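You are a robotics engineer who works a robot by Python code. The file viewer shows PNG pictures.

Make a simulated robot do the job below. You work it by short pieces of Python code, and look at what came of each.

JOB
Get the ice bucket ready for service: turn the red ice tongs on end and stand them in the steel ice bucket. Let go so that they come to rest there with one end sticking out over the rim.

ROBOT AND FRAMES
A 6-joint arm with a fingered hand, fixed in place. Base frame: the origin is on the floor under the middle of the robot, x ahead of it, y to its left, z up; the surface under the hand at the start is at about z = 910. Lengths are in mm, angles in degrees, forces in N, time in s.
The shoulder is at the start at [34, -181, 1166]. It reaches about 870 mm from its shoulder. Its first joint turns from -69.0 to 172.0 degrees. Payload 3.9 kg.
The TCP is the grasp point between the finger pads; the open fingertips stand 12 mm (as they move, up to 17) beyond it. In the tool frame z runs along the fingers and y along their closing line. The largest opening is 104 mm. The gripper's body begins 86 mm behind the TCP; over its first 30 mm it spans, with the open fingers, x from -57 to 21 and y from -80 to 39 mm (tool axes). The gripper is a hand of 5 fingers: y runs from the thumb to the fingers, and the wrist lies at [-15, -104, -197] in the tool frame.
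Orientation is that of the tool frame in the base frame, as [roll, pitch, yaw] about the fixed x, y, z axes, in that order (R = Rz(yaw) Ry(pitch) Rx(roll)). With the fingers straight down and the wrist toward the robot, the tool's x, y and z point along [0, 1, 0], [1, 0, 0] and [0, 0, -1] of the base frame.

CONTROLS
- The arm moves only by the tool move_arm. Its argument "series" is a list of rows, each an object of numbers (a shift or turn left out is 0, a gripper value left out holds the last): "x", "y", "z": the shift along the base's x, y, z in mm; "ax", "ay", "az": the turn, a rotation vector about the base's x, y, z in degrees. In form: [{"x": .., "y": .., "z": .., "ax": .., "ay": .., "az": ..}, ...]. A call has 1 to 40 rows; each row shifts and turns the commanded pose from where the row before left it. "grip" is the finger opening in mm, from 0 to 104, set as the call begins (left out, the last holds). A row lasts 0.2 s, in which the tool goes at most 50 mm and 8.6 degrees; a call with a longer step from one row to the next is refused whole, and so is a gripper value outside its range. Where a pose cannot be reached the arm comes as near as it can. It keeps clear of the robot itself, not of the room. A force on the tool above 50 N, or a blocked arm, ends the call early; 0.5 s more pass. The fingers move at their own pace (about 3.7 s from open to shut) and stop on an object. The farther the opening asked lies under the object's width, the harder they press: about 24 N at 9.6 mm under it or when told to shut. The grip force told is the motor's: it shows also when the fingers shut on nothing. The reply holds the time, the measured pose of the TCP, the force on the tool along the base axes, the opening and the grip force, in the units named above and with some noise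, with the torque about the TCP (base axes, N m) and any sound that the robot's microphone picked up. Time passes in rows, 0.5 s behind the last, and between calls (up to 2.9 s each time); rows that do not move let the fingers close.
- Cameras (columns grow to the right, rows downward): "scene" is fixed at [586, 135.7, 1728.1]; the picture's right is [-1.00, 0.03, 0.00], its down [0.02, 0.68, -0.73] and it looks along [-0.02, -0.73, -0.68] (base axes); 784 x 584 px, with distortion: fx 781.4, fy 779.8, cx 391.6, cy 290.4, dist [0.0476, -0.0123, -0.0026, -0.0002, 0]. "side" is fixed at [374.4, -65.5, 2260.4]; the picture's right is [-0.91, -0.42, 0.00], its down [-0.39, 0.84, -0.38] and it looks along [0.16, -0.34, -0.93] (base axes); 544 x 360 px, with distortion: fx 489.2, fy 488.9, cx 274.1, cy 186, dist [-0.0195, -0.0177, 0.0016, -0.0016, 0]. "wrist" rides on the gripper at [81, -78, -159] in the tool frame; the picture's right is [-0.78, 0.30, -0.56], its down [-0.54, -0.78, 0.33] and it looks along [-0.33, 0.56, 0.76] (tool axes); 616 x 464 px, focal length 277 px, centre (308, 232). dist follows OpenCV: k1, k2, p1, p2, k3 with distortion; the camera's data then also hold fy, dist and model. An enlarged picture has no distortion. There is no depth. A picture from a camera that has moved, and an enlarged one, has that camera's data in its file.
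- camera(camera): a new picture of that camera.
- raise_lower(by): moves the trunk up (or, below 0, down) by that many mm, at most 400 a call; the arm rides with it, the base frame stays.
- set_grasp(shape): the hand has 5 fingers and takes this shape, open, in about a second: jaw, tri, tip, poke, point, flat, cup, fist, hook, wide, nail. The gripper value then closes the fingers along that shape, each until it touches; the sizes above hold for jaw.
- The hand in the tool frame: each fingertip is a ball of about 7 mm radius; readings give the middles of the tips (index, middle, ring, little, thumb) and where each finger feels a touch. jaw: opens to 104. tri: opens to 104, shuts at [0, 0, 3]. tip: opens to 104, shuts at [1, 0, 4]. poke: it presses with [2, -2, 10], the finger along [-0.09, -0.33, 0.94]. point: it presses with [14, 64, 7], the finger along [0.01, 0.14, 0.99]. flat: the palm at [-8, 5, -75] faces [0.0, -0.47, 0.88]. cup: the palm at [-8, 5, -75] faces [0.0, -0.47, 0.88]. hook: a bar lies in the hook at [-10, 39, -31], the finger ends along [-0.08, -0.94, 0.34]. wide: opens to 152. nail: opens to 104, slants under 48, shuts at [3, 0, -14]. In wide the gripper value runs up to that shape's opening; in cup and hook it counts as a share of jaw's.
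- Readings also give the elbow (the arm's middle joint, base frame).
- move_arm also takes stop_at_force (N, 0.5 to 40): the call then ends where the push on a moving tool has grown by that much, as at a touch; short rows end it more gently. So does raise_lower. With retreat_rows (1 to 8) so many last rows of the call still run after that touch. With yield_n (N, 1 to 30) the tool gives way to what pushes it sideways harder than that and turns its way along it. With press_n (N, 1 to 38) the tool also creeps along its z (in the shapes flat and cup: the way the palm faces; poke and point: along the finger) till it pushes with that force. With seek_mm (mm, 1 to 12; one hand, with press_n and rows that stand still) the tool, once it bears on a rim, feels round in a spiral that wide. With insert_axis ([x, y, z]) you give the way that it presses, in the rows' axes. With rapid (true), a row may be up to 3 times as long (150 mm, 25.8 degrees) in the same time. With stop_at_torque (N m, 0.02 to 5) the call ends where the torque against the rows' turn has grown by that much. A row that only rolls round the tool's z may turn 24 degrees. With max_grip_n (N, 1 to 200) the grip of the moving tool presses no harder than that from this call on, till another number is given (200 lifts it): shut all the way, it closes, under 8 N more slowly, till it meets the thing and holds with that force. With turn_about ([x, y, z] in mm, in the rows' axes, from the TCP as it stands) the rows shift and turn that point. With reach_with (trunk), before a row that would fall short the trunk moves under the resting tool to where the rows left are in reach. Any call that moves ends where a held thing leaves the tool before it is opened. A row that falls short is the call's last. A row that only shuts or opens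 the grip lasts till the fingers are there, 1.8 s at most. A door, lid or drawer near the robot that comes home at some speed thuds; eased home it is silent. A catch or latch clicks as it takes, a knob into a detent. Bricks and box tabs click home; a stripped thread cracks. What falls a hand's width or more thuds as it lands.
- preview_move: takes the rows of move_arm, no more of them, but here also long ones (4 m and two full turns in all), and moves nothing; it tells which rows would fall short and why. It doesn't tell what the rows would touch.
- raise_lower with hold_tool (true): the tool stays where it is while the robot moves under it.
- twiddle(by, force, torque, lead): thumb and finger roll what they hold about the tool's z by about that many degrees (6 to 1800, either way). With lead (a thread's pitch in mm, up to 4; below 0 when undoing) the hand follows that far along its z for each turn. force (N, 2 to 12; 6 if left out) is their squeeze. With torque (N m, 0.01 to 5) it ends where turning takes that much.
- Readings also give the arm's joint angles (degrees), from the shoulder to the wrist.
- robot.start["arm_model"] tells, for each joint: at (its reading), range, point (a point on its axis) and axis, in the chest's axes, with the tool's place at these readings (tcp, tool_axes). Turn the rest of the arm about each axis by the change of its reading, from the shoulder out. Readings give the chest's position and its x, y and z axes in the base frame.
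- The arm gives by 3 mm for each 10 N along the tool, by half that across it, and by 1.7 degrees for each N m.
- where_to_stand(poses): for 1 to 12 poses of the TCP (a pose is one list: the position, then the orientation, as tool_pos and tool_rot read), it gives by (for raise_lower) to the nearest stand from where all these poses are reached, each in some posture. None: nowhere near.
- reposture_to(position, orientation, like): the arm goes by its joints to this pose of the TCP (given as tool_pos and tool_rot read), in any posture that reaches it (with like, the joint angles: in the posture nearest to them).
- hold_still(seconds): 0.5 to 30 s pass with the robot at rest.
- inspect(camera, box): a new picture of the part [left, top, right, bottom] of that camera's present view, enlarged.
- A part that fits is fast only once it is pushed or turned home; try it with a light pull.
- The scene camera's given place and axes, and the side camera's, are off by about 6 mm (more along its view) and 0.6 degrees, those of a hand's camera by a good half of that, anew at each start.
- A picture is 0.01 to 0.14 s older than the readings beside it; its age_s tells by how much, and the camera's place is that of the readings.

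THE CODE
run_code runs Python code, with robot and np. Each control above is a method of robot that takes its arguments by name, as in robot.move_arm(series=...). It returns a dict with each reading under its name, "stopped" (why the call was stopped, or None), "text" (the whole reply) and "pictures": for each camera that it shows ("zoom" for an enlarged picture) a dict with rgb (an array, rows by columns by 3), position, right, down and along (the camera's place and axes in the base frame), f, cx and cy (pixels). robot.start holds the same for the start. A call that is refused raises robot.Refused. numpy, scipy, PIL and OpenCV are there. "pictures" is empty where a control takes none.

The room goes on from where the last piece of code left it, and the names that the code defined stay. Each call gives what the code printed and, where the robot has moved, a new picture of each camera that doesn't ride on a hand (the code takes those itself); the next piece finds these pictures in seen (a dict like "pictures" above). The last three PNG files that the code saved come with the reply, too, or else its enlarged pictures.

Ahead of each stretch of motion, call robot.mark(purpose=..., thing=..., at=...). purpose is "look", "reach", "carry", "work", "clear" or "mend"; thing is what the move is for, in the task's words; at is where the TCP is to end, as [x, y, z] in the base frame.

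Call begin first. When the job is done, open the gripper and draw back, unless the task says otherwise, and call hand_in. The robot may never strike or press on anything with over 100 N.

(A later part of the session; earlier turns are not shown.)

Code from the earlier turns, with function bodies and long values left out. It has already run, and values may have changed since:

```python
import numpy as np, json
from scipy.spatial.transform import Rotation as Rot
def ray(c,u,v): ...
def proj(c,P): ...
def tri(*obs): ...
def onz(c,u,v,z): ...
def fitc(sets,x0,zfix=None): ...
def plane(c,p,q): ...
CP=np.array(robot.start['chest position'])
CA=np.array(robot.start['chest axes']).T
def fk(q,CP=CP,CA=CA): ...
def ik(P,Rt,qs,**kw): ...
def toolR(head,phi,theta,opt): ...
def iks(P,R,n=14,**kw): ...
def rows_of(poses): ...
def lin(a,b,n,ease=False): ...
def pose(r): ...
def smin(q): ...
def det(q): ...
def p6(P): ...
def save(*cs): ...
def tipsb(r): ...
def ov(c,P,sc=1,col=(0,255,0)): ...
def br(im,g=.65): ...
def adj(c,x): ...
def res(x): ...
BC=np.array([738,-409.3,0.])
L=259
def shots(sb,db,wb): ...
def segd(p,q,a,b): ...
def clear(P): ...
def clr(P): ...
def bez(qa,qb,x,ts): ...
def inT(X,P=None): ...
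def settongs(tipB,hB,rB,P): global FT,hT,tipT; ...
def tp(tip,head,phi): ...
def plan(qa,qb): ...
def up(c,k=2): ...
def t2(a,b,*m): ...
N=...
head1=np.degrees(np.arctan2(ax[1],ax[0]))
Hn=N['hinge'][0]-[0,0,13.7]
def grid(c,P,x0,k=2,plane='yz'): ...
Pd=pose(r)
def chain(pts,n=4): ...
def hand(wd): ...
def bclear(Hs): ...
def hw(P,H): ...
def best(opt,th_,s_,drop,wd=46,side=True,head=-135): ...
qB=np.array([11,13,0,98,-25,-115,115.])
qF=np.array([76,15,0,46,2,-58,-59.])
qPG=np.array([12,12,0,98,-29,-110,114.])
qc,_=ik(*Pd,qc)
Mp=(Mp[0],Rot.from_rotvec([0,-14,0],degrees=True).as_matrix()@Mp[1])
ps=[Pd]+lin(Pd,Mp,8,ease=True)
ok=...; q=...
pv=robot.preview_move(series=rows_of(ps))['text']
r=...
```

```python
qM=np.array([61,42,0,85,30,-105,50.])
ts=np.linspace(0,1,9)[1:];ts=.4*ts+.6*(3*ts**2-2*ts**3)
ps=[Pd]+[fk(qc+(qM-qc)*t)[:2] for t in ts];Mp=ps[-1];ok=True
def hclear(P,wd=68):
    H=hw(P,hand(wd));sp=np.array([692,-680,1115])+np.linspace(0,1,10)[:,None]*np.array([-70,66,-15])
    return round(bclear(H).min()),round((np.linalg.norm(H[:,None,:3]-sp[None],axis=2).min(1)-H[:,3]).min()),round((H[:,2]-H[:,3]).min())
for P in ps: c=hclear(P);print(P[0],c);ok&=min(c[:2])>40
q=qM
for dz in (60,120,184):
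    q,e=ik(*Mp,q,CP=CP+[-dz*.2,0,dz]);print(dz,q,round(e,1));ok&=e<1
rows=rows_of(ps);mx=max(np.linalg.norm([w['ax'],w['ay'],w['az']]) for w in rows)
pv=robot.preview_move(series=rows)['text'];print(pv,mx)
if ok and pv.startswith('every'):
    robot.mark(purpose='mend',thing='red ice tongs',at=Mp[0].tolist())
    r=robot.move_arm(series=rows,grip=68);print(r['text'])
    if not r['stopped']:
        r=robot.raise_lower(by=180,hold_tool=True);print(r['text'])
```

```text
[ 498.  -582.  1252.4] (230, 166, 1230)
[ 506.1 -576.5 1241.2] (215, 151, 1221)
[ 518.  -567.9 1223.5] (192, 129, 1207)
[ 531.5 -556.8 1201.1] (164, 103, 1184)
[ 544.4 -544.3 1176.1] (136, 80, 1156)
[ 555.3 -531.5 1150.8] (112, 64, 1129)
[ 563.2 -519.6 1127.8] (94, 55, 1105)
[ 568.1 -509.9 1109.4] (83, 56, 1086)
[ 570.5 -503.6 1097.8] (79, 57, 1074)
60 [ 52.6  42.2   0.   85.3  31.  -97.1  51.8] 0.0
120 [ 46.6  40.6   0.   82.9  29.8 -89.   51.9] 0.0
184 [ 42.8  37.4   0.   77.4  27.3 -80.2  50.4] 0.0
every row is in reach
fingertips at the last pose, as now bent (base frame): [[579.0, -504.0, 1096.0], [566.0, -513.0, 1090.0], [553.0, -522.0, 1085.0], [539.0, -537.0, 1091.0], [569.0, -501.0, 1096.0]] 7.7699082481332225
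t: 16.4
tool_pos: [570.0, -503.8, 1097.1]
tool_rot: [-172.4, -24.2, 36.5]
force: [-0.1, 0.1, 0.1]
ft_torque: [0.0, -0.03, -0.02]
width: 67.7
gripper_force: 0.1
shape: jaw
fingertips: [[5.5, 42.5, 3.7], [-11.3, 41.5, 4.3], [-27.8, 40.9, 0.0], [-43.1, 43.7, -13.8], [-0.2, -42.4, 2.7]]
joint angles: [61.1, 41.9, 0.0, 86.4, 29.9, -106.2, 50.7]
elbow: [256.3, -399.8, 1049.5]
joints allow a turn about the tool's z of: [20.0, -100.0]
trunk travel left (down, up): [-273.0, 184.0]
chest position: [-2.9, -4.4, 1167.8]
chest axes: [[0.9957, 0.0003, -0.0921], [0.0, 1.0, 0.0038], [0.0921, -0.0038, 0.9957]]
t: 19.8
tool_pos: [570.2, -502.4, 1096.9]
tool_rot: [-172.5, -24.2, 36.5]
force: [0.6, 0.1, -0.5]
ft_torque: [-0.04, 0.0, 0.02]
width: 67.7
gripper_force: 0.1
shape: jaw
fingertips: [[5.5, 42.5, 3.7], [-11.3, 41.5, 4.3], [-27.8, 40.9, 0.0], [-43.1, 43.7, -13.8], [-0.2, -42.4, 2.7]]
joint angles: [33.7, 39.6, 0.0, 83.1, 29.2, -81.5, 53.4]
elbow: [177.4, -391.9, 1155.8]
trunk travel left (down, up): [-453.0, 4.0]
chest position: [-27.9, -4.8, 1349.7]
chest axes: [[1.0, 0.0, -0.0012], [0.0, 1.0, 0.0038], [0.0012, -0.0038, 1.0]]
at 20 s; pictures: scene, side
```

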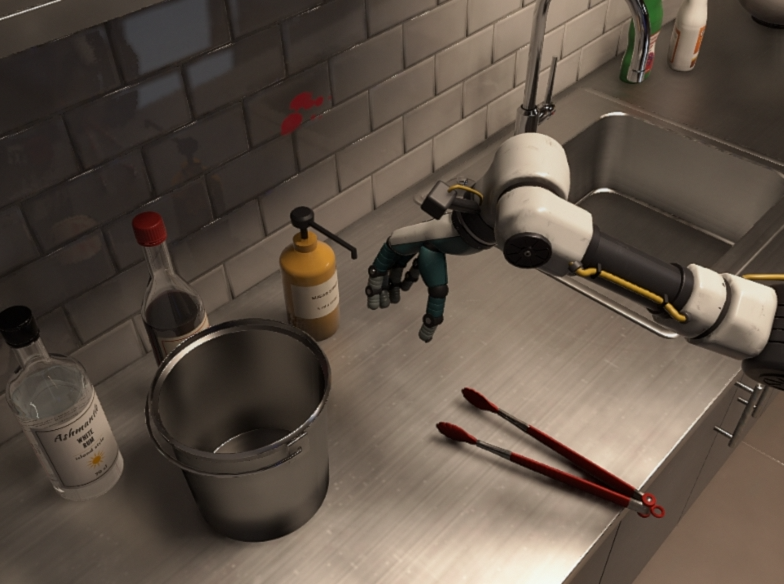

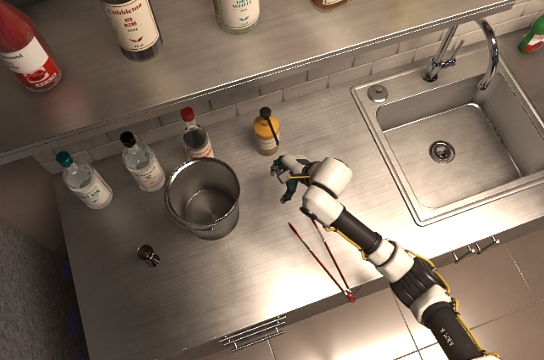

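```python
def setchest(r):
    global CP,CA
    CP=np.array(r['chest position']);CA=np.array(r['chest axes']).T;fk.__defaults__=(CP,CA)
setchest(r);Pc=pose(r);qc,_=ik(*Pc,r['joint angles']);print(qc)
th=13;s=108
Rg,a,h=toolR(head1,0,th,'B');Gp=Hn+s*a;Gp[2]=925.5;G=(Gp,Rg)
def rolled(R,ang): return Rot.from_rotvec(a*ang,degrees=True).as_matrix()@R
for up_,ro in ((0,0),(30,0),(40,0),(40,5),(40,-5)): print(up_,ro,ik(Gp+[0,0,up_],rolled(Rg,ro),qB))
for head in (100,110,120,130):
  for phi in (60,66):
    R,a_,h_=toolR(head,phi,th-2,'B');tip=BC+h_*(-74+178/np.tan(np.radians(phi)))+[0,0,915];P=tip-a_*(L-s)
    q,e=ik(P,R,qF);print('   fin',head,phi,q,round(e,1),fk(q)[2][[3,5]].ravel(),hclear((P,R),50),robot.where_to_stand(poses=[p6((P,R))])['text'])
print(robot.where_to_stand(poses=[p6(G)])['text'])
```

```text
[ 33.5  39.9   0.   82.4  29.7 -80.8  53.2]
0 0 (array([   9.6,   12.1,    0. ,   93.4,  -27.6, -110.9,  116.3]), np.float64(3.924014015032191e-13))
30 0 (array([  10.9,   13. ,    0. ,   97.2,  -28. , -115. ,  113.5]), np.float64(1.0718427865199505))
40 0 (array([  10.9,   12.9,    0. ,   98.4,  -28.9, -115. ,  112.7]), np.float64(5.866142896733124))
40 5 (array([   9.1,   15.7,    0. ,  102. ,  -21.3, -115. ,  115.9]), np.float64(9.052024247650612))
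40 -5 (array([  12.4,   10.8,    0. ,   94.8,  -35.5, -115. ,  110.4]), np.float64(1.6941275872219732))
   fin 100 60 [ 69.2  10.6   0.    2.  -50.9 -23.8   2.7] 9.3 [ 326.3 -242.6 1262.7  607.3 -336.6 1186.1] (4, 177, 1030) by: -300.0
   fin 100 66 [ 67.8  11.3   0.    2.  -63.9 -22.9  11.5] 9.8 [ 323.4 -246.7 1255.5  606.  -332.8 1178.7] (-1, 168, 1038) by: -300.0
   fin 110 60 [ 68.7  11.3   0.    5.8 -30.1 -19.8 -22.6] 5.3 [ 324.9 -246.4 1260.5  601.9 -357.9 1186.2] (4, 179, 1030) by: -300.0
   fin 110 66 [ 68.2  12.3   0.    2.  -52.  -14.7  -4.6] 5.5 [ 322.9 -252.2 1258.   600.3 -353.9 1178.4] (-1, 172, 1038) by: -300.0
   fin 120 60 [ 68.8  12.7   0.   10.9  -0.6 -21.4 -56.3] 3.9 [ 323.5 -254.1 1261.7  596.9 -380.8 1186.1] (4, 184, 1030) by: -300.0
   fin 120 66 [ 67.8  12.4   0.    9.4 -10.8 -15.2 -49.9] 3.9 [ 322.1 -252.9 1255.9  594.8 -377.3 1178.3] (-1, 178, 1038) by: -300.0
   fin 130 60 [ 69.1  15.2   0.   14.6  23.9 -26.8 -84.1] 6.1 [ 320.7 -268.3 1264.5  591.9 -403.2 1185.6] (4, 176, 1030) by: -300.0
   fin 130 66 [ 68.5  14.9   0.   14.2  23.4 -21.3 -87.2] 4.8 [ 320.2 -266.8 1261.3  590.6 -400.7 1177.9] (-1, 176, 1038) by: -300.0
by: 0.0
at 20 s; pictures: scene, side
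```

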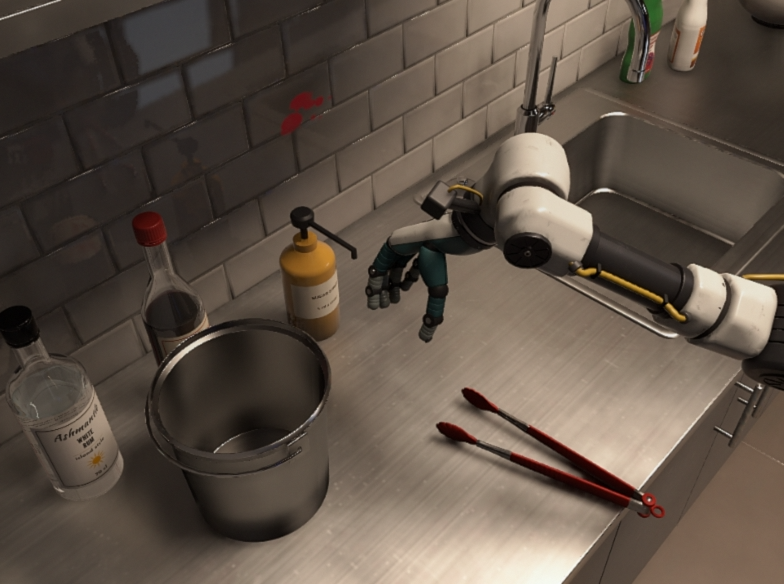

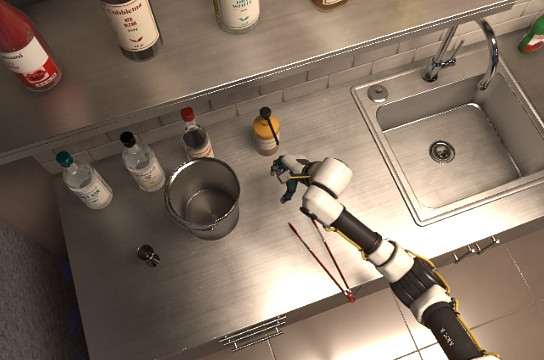

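```python
th=13;s=101
Rg,a,h=toolR(head1,0,th,'B');Gp=Hn+s*a;Gp[2]=925.5;G=(Gp,Rg)
PG=(Gp+10*a+[0,0,32],toolR(head1,0,17,'B')[0]);qpg,e=ik(*PG,qB);print(qpg,e,ik(*G,qB))
ts=np.linspace(0,1,15)[1:];ts=.4*ts+.6*(3*ts**2-2*ts**3)
ps=[Pc];q=qc;ok=True
for t in ts:
    p,R=fk(qc+(qpg-qc)*t)[:2];p=p+[0,0,70*t*(1-t)];q,e=ik(p,R,q);ps.append((p,R));c=hclear((p,R));print(p,q,round(e,1),c);ok&=(e<1 and c[2]>938)
rows=rows_of(ps);mx=max(np.linalg.norm([w['ax'],w['ay'],w['az']]) for w in rows)
pv=robot.preview_move(series=rows_of(ps+lin(PG,G,4)))['text'];print(pv,mx)
if ok and pv.startswith('every') and mx<8.6:
    robot.mark(purpose='mend',thing='red ice tongs',at=Gp.tolist())
    r=robot.move_arm(series=rows);print(r['text'])
    c3=shots([425,360,685,555],[250,205,400,310],[130,120,470,400]);T=tipsb(r)
    M=np.vstack([T,[v[0] for v in N.values()]])
    save(*[br(ov(c,M,k),.8) for c,k in zip(c3,(2,2,2))])
```

```text
[   9.5   12.5    0.    98.6  -29.7 -112.5  115.6] 3.0692410980017974e-13 (array([   8.6,   11.8,    0. ,   94.8,  -28. , -111.3,  116.3]), np.float64(1.9067801928985454e-13))
[ 566.1 -498.8 1089.7] [ 32.9  38.9   0.   83.2  27.5 -82.3  55.6] 0.0 (81, 62, 1065)
[ 559.9 -493.7 1079.8] [ 31.9  37.6   0.   84.2  24.5 -84.4  58.9] 0.0 (87, 70, 1055)
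[ 551.5 -487.7 1067.8] [ 30.5  35.9   0.   85.5  20.7 -87.   63. ] 0.0 (96, 83, 1043)
[ 540.8 -481.  1054.4] [ 28.9  34.    0.   87.1  16.3 -89.9  67.7] 0.0 (108, 100, 1030)
[ 528.  -473.9 1040.4] [ 27.   31.8   0.   88.7  11.4 -93.   72.9] 0.0 (122, 117, 1017)
[ 513.  -466.7 1026.4] [ 24.9  29.4   0.   90.4   6.1 -96.2  78.3] 0.0 (134, 136, 1004)
[ 496.4 -459.6 1012.9] [ 22.7  26.9   0.   92.1   0.6 -99.3  83.9] 0.0 (137, 158, 991)
[ 478.3 -452.7 1000.5] [  20.4   24.3    0.    93.7   -4.9 -102.1   89.5] 0.0 (134, 182, 980)
[ 459.6 -446.2  989.3] [  18.1   21.8    0.    95.   -10.4 -104.7   95. ] 0.0 (135, 208, 970)
[ 440.8 -440.1  979.7] [  15.8   19.3    0.    96.2  -15.6 -107.   100.3] 0.0 (140, 233, 962)
[ 422.7 -434.5  971.7] [  13.8   17.1    0.    97.1  -20.3 -108.9  105.2] 0.0 (148, 253, 955)
[ 406.5 -429.6  965.3] [  12.    15.2    0.    97.8  -24.3 -110.5  109.5] 0.0 (157, 262, 949)
[ 392.9 -425.6  960.6] [  10.5   13.6    0.    98.3  -27.5 -111.7  113.1] 0.0 (166, 270, 945)
[ 383.2 -422.6  957.5] [   9.5   12.5    0.    98.6  -29.7 -112.5  115.6] 0.0 (173, 276, 942)
every row is in reach
fingertips at the last pose, as now bent (base frame): [[358.0, -457.0, 924.0], [344.0, -448.0, 920.0], [329.0, -439.0, 920.0], [313.0, -431.0, 929.0], [398.0, -385.0, 923.0]] 6.982068241670479
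t: 23.7
tool_pos: [382.2, -424.5, 959.1]
tool_rot: [-179.9, -16.9, -33.1]
force: [0.2, -0.4, -0.6]
ft_torque: [-0.03, -0.01, 0.01]
width: 67.8
gripper_force: 0.1
shape: jaw
fingertips: [[5.5, 42.5, 3.7], [-11.3, 41.5, 4.3], [-27.8, 40.9, 0.0], [-43.1, 43.7, -13.8], [-0.2, -42.4, 2.7]]
joint angles: [9.8, 12.6, 0.0, 98.9, -29.8, -112.9, 115.1]
elbow: [97.0, -250.7, 1040.3]
joints allow a turn about the tool's z of: [0.0, -130.0]
trunk travel left (down, up): [-453.0, 4.0]
chest position: [-29.3, -2.8, 1348.3]
chest axes: [[1.0, 0.0, -0.0006], [0.0, 1.0, 0.0026], [0.0006, -0.0026, 1.0]]
at 24 s; pictures: scene, side, a.png, b.png, c.png
```

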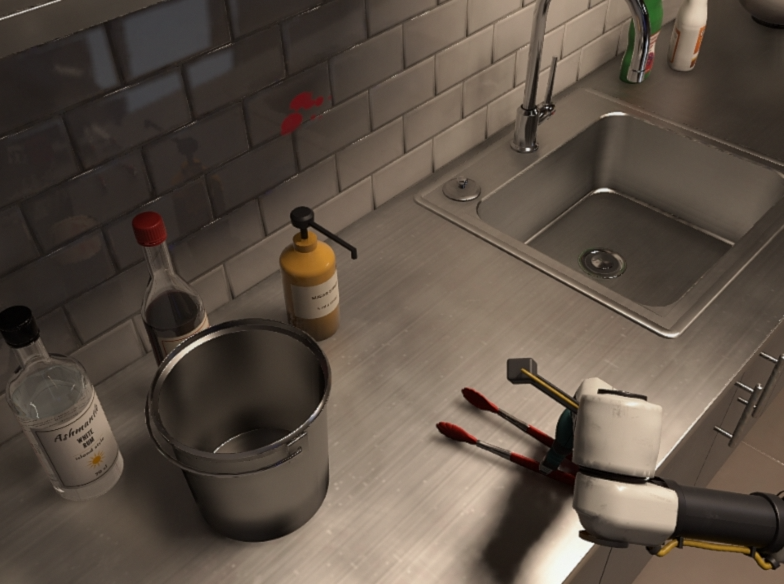

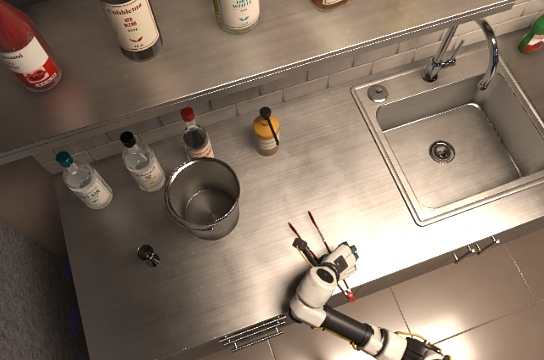

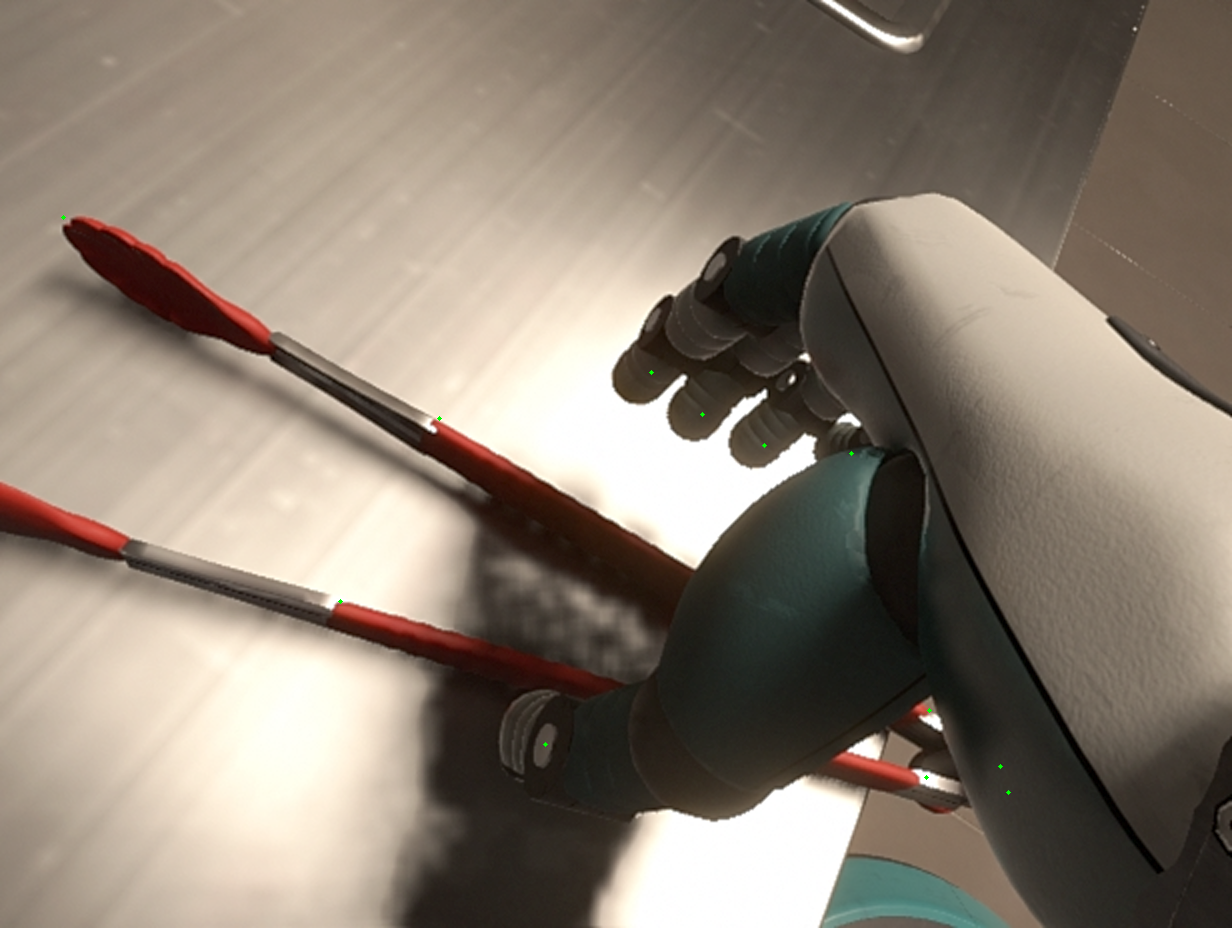

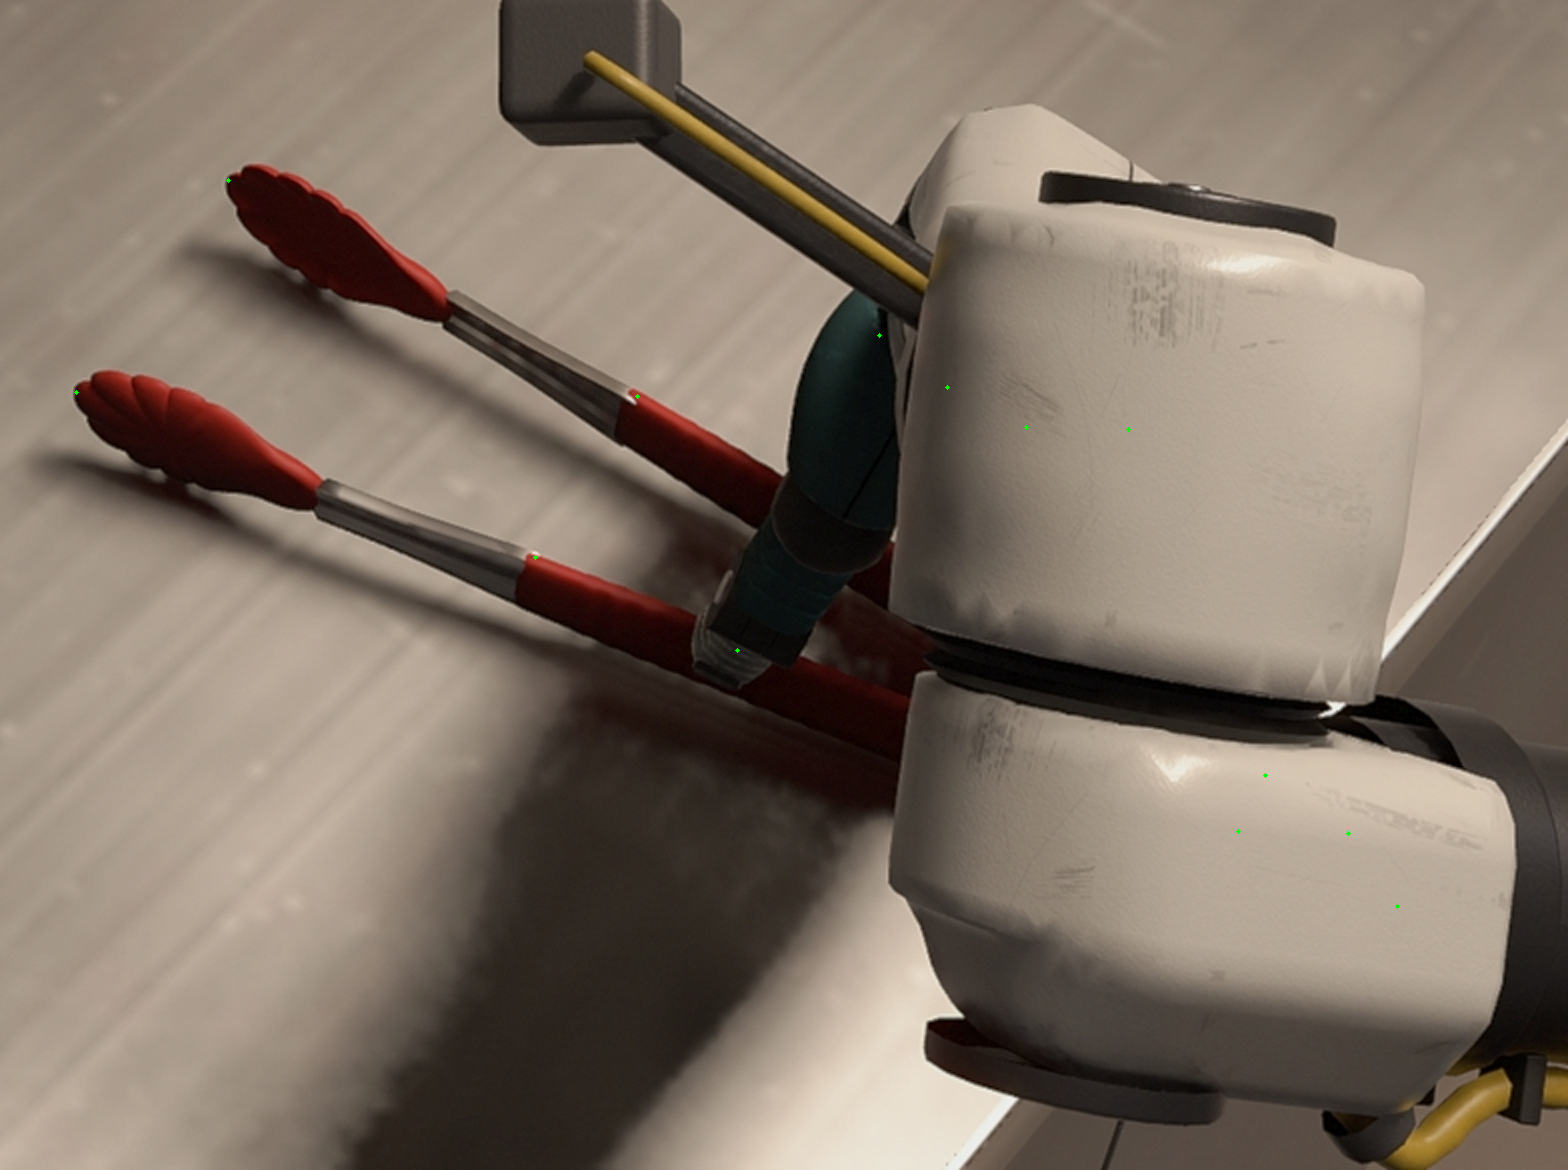

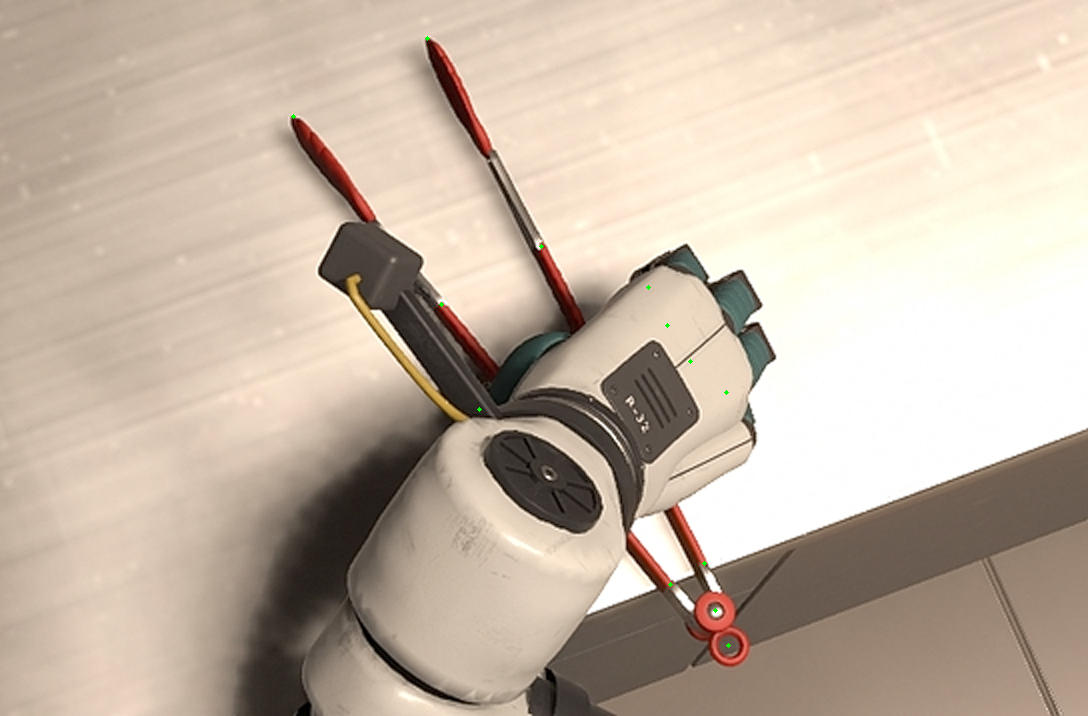

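```python
Wq=c3[0]
print(t2((533,556),(442,305),(Wq,335/2,607/2)),t2((634,394),(542,247),(Wq,437/2,427/2)),t2((1233,828),(671,586),(Wq,920/2,777/2)))
Pc=pose(r);Gp[2]=925;G=(Gp,Rg)
robot.mark(purpose='mend',thing='red ice tongs',at=Gp.tolist())
mid=(Gp+[0,0,9],Rg)
r=robot.move_arm(series=rows_of([PG]+lin(PG,mid,5)+lin(mid,G,3)),grip=58,stop_at_force=2.5);print(r['text'])
c3=shots([425,360,685,555],[250,205,400,310],[100,120,470,400]);T=tipsb(r);print(T)
M=np.vstack([T,[v[0] for v in N.values()]])
save(*[br(ov(c,M,k),.8) for c,k in zip(c3,(2,2))])
```

```text
(array([ 437.7, -427.1,  935.1]), array([0.3, 0.9, 0.9])) (array([ 410.6, -467.3,  933. ]), array([1.1, 1. , 1.4])) (array([ 310.4, -364.5,  927.5]), array([1.1, 1.2, 0.5]))
t: 25.8
tool_pos: [374.7, -419.3, 926.0]
tool_rot: [179.9, -13.1, -33.1]
force: [0.1, -0.2, 0.0]
ft_torque: [-0.02, 0.0, 0.0]
width: 58.4
gripper_force: 0.0
shape: jaw
fingertips: [[7.0, 36.2, 3.8], [-10.5, 36.8, 3.2], [-27.3, 36.5, 0.6], [-43.4, 38.8, -11.7], [0.1, -37.2, 2.5]]
joint angles: [8.7, 11.6, 0.0, 95.0, -28.6, -111.5, 115.9]
elbow: [90.5, -247.6, 1034.2]
joints allow a turn about the tool's z of: [0.0, -160.0]
trunk travel left (down, up): [-453.0, 4.0]
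chest position: [-29.4, -2.7, 1348.3]
chest axes: [[1.0, 0.0, -0.0006], [0.0, 1.0, 0.0026], [0.0006, -0.0026, 1.0]]
[[ 361.3 -453.8  923.9]
 [ 346.6 -444.9  920.6]
 [ 332.6 -435.4  919.3]
 [ 315.9 -427.2  927.6]
 [ 395.6 -388.5  923.5]]
at 26 s; pictures: scene, side, a.png, b.png
```

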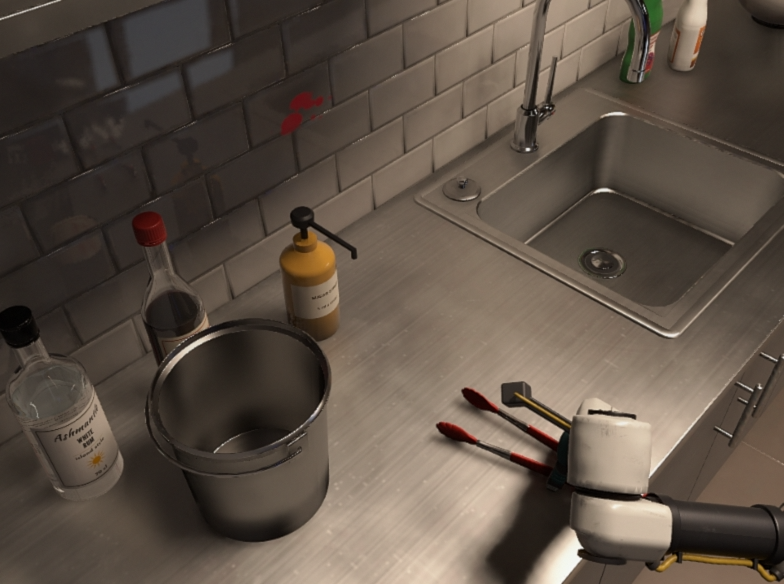

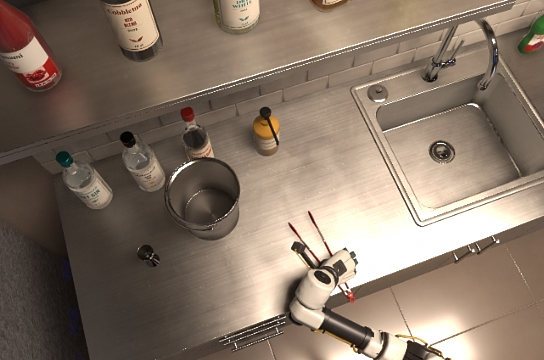

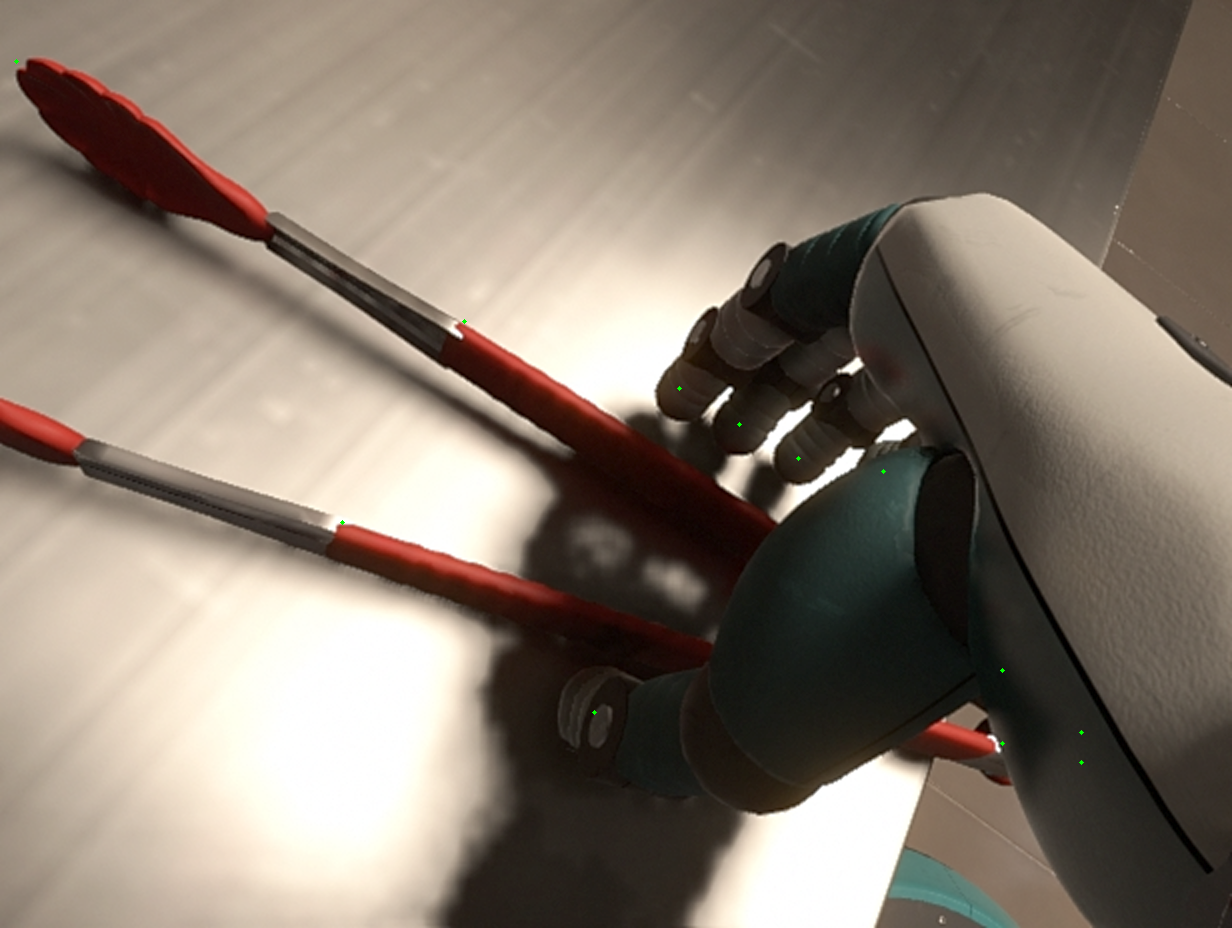

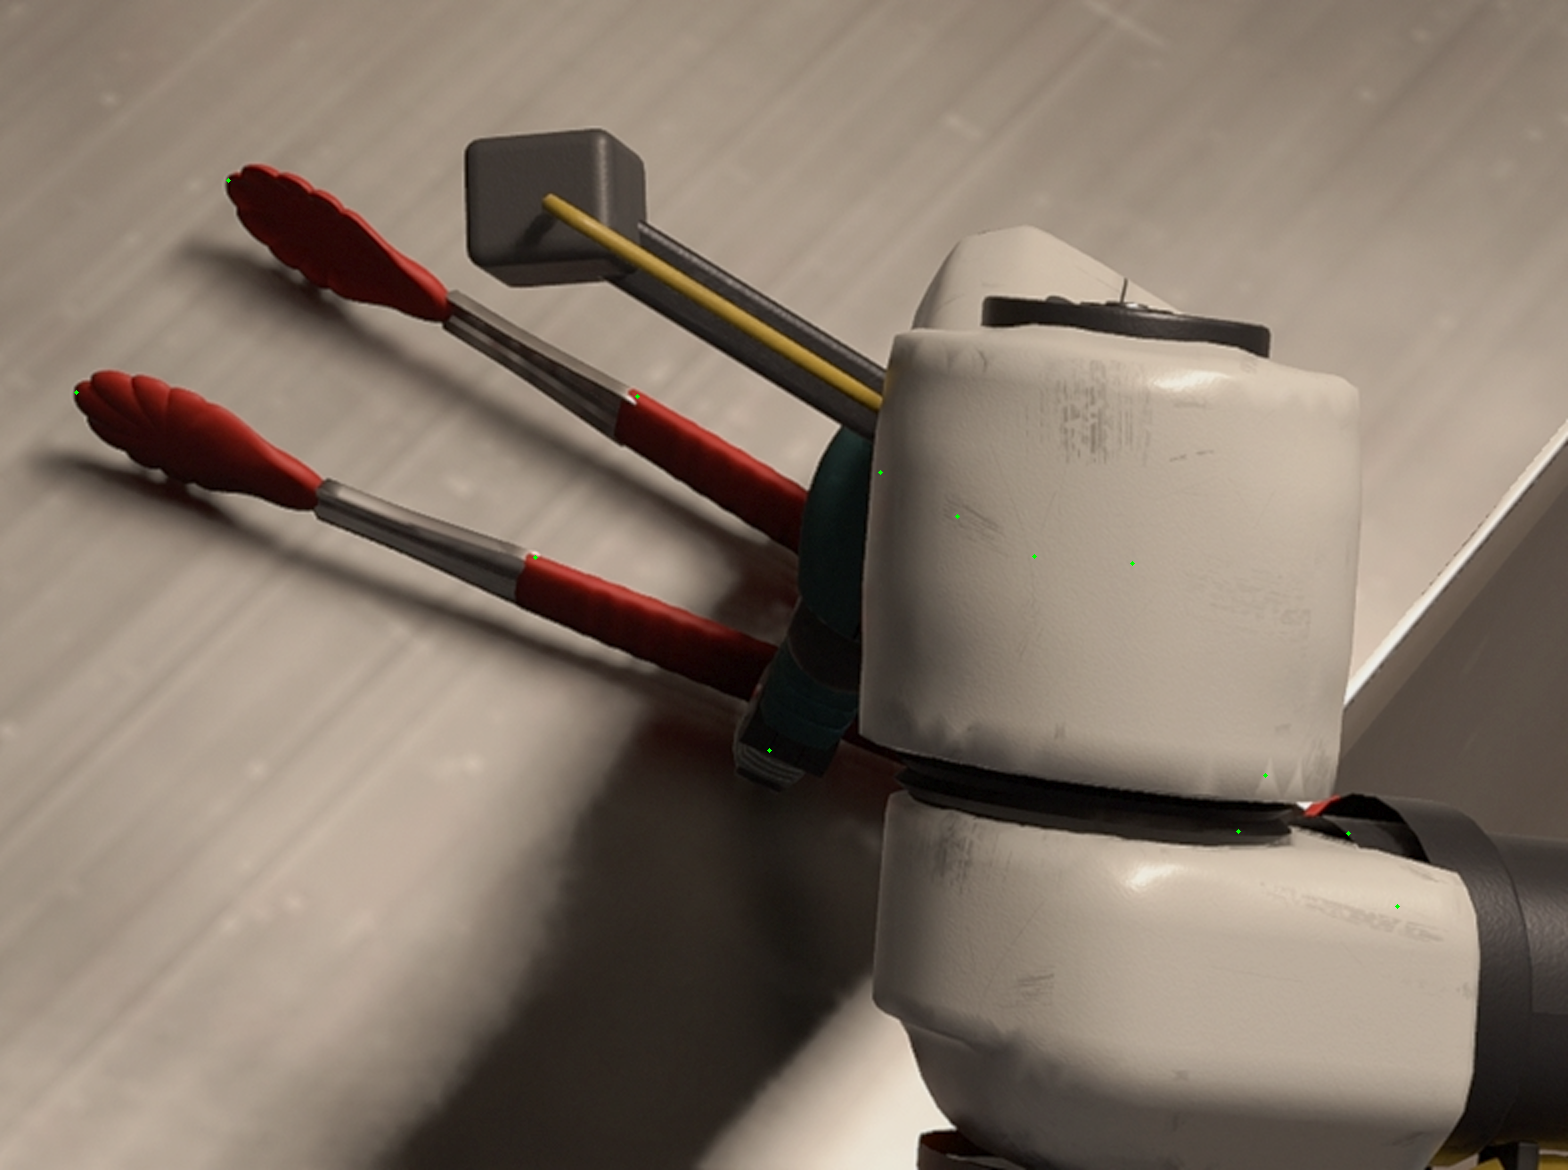

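```python
r=robot.move_arm(series=[{'z':-.6,'x':.7,'y':1.2}]+[{}]*6,grip=0,max_grip_n=12);print(r['text'])
c3=shots([425,360,685,555],[250,205,400,310],[60,120,470,400]);T=tipsb(r);print(T)
save(*[br(ov(c,T,k),.6) for c,k in zip(c3,(2,1,2))])
```

```text
t: 27.7
tool_pos: [377.1, -417.9, 924.0]
tool_rot: [179.9, -13.1, -33.1]
force: [0.4, -0.5, -0.2]
mean force: [-0.15, -0.13, 0.23]
ft_torque: [-0.02, -0.04, -0.03]
width: 27.4
gripper_force: 11.7
shape: jaw
fingertips: [[6.7, 17.5, 3.2], [-11.0, 17.9, 2.5], [-28.1, 15.0, 0.3], [-42.4, 17.4, -11.8], [1.6, -19.2, 2.7]]
touch: [[7.3, 12.6, 2.9], [-10.1, 11.3, 2.7], -, -, [0.5, -13.2, 2.2]]
joint angles: [9.0, 11.3, 0.0, 94.6, -28.8, -111.4, 115.9]
elbow: [88.6, -242.8, 1033.6]
joints allow a turn about the tool's z of: [0.0, -250.0]
trunk travel left (down, up): [-453.0, 4.0]
chest position: [-29.4, -2.9, 1348.3]
chest axes: [[1.0, 0.0, -0.0006], [0.0, 1.0, 0.0027], [0.0006, -0.0027, 1.0]]
[[ 373.6 -436.5  922.4]
 [ 358.8 -427.4  919.1]
 [ 346.  -415.6  917.4]
 [ 330.8 -408.4  925.9]
 [ 389.4 -403.   921.7]]
at 28 s; pictures: scene, side, a.png, b.png, c.png
```

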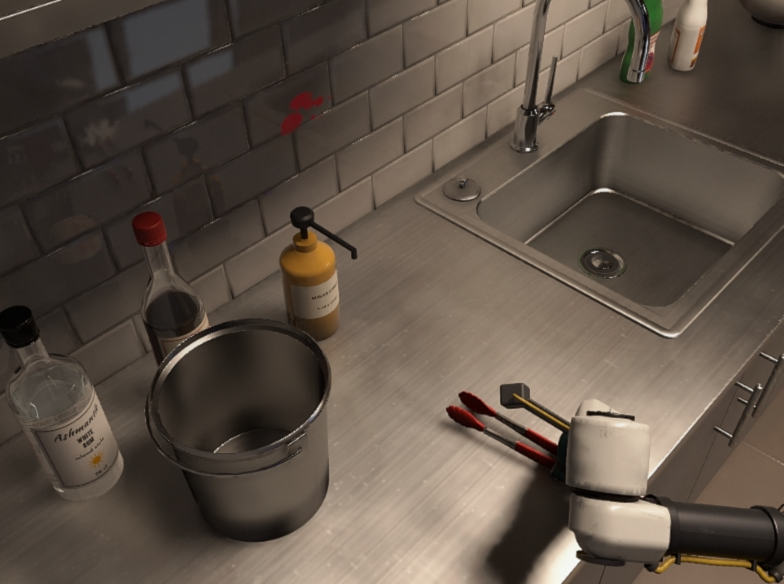

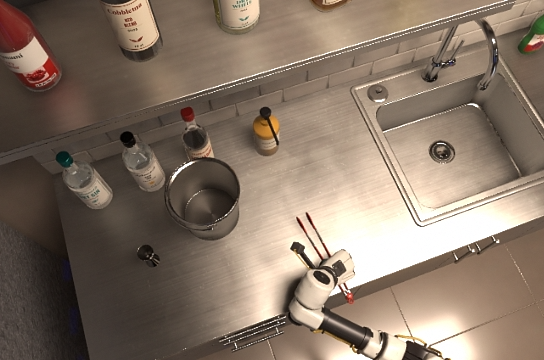

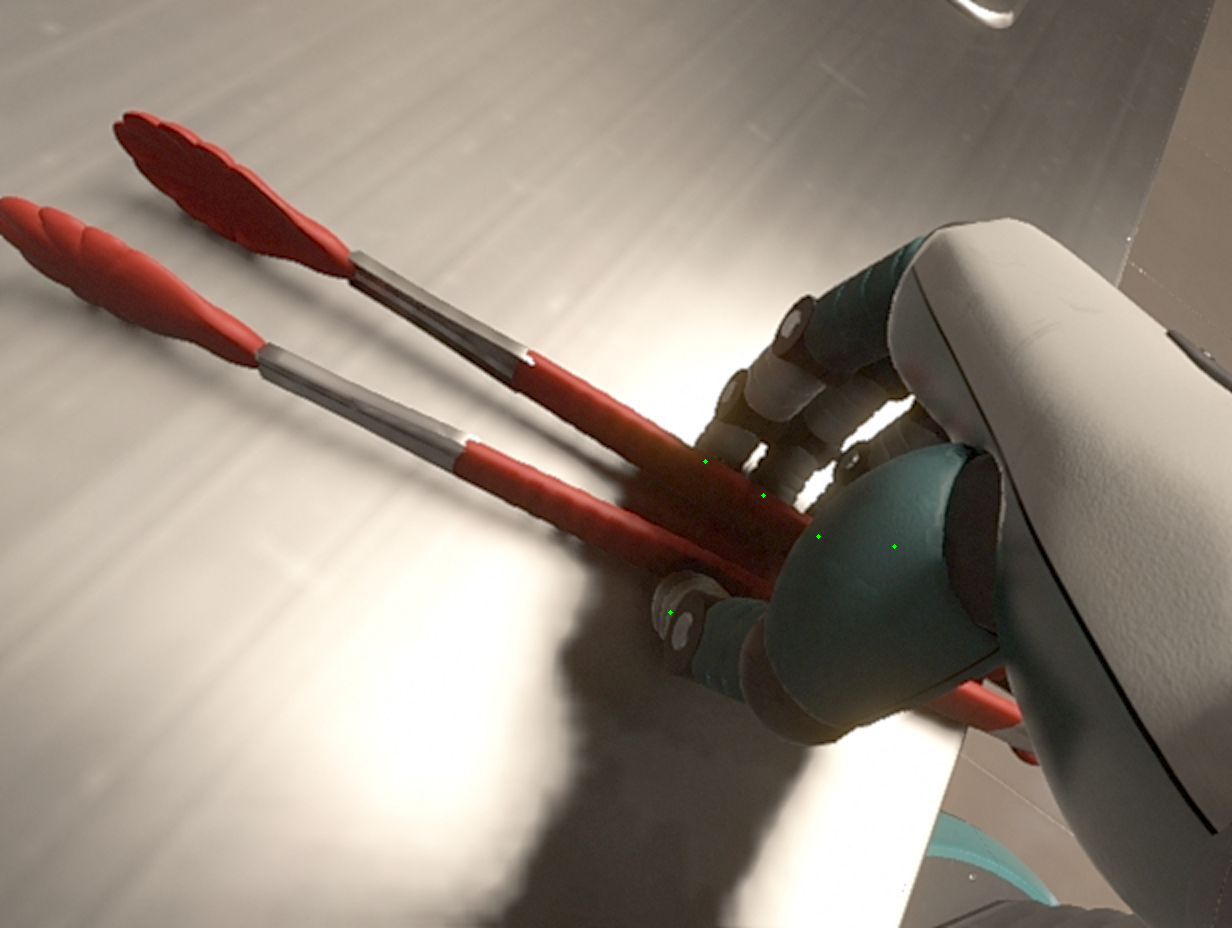

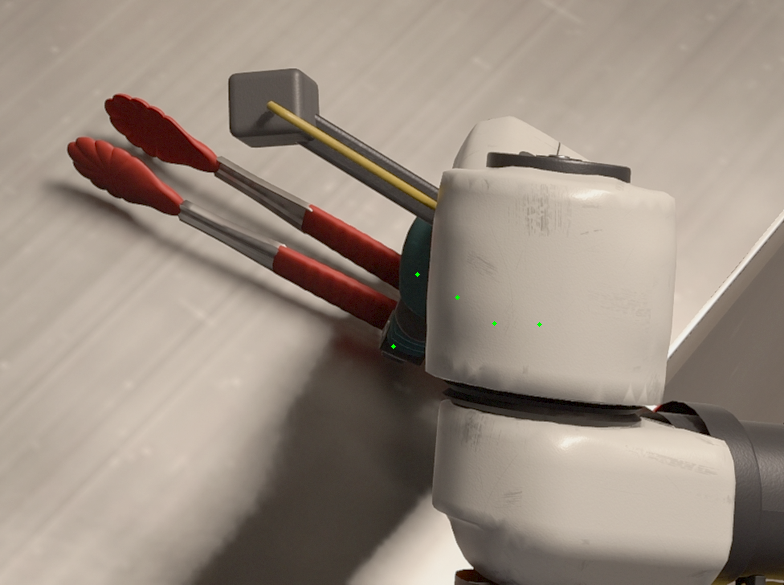

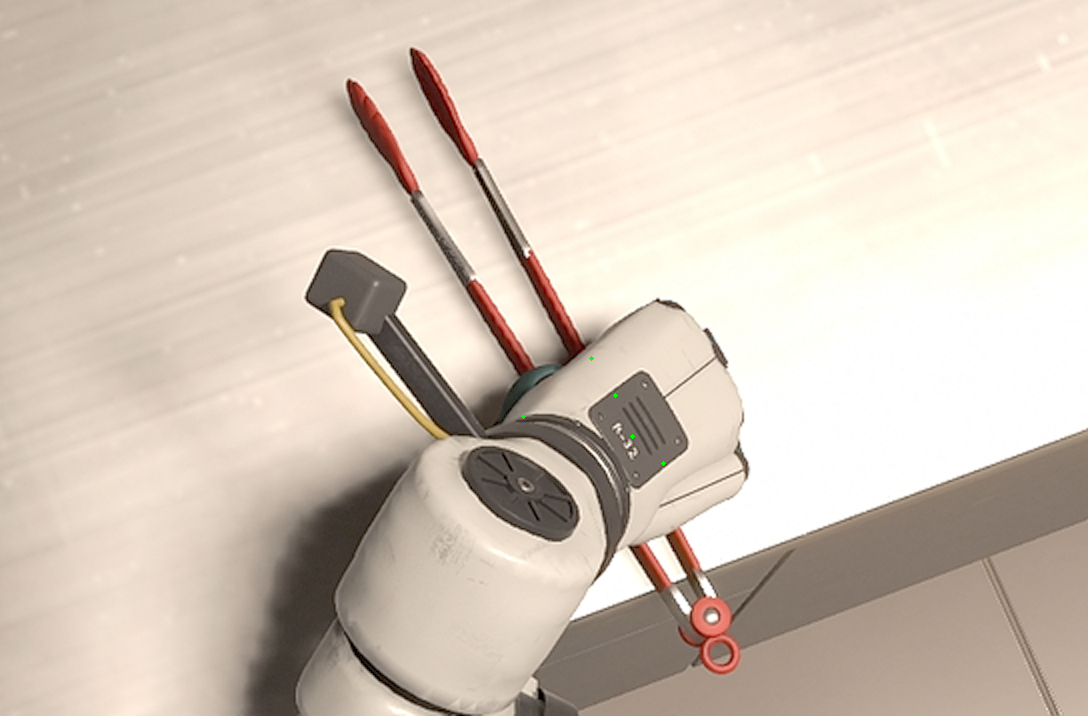

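```python
r_g2=r;c_g2=c3;Pc=pose(r)
U1=(Pc[0]+[0,0,14]+2*a,Pc[1]);U2=(Pc[0]+[0,0,40]+30*a,toolR(head1,0,17,'B')[0])
print(ik(*U2,qB));rows=rows_of([Pc]+lin(Pc,U1,3)+lin(U1,U2,4))
pv=robot.preview_move(series=rows)['text'];print(pv)
if pv.startswith('every'):
    robot.mark(purpose='carry',thing='red ice tongs',at=U2[0].tolist())
    r=robot.move_arm(series=rows);print(r['text'])
    c3=shots([400,330,660,525],[250,190,400,295],[40,120,470,400]);T=tipsb(r);print(T)
    save(*[br(ov(c,T,k),.6) for c,k in zip(c3,(2,2,2))])
```

```text
(array([  13.1,   13.8,    0. ,   94.8,  -28.5, -111.8,  115.2]), np.float64(4.1685190615513494e-12))
every row is in reach
fingertips at the last pose, as now bent (base frame): [[396.0, -453.0, 964.0], [383.0, -443.0, 959.0], [370.0, -432.0, 957.0], [353.0, -425.0, 964.0], [412.0, -420.0, 963.0]]
t: 29.7
tool_pos: [401.1, -435.6, 965.2]
tool_rot: [-179.9, -16.8, -33.7]
force: [-0.1, -0.1, -0.8]
ft_torque: [0.03, 0.04, 0.0]
width: 7.0
gripper_force: 11.8
shape: jaw
fingertips: [[6.5, 8.6, 4.7], [-10.9, 6.3, 3.4], [-27.3, 10.0, 0.1], [-42.8, 5.5, -12.4], [0.1, -14.6, 3.0]]
touch: [[6.6, 2.9, 3.5], [-11.6, 1.2, 3.6], -, [-41.8, 0.7, -11.6], [-0.9, -10.5, 2.9]]
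joint angles: [13.4, 13.6, 0.0, 95.0, -29.0, -112.7, 114.9]
elbow: [114.5, -257.4, 1043.5]
joints allow a turn about the tool's z of: [0.0, -140.0]
trunk travel left (down, up): [-453.0, 4.0]
chest position: [-28.9, -3.1, 1348.3]
chest axes: [[1.0, 0.0, -0.0009], [0.0, 1.0, 0.0029], [0.0009, -0.0029, 1.0]]
[[ 402.6 -447.   962.6]
 [ 389.7 -435.6  958.8]
 [ 373.8 -429.4  957.2]
 [ 361.  -415.5  964.7]
 [ 410.  -424.   962.4]]
at 30 s; pictures: scene, side, a.png, b.png, c.png
```

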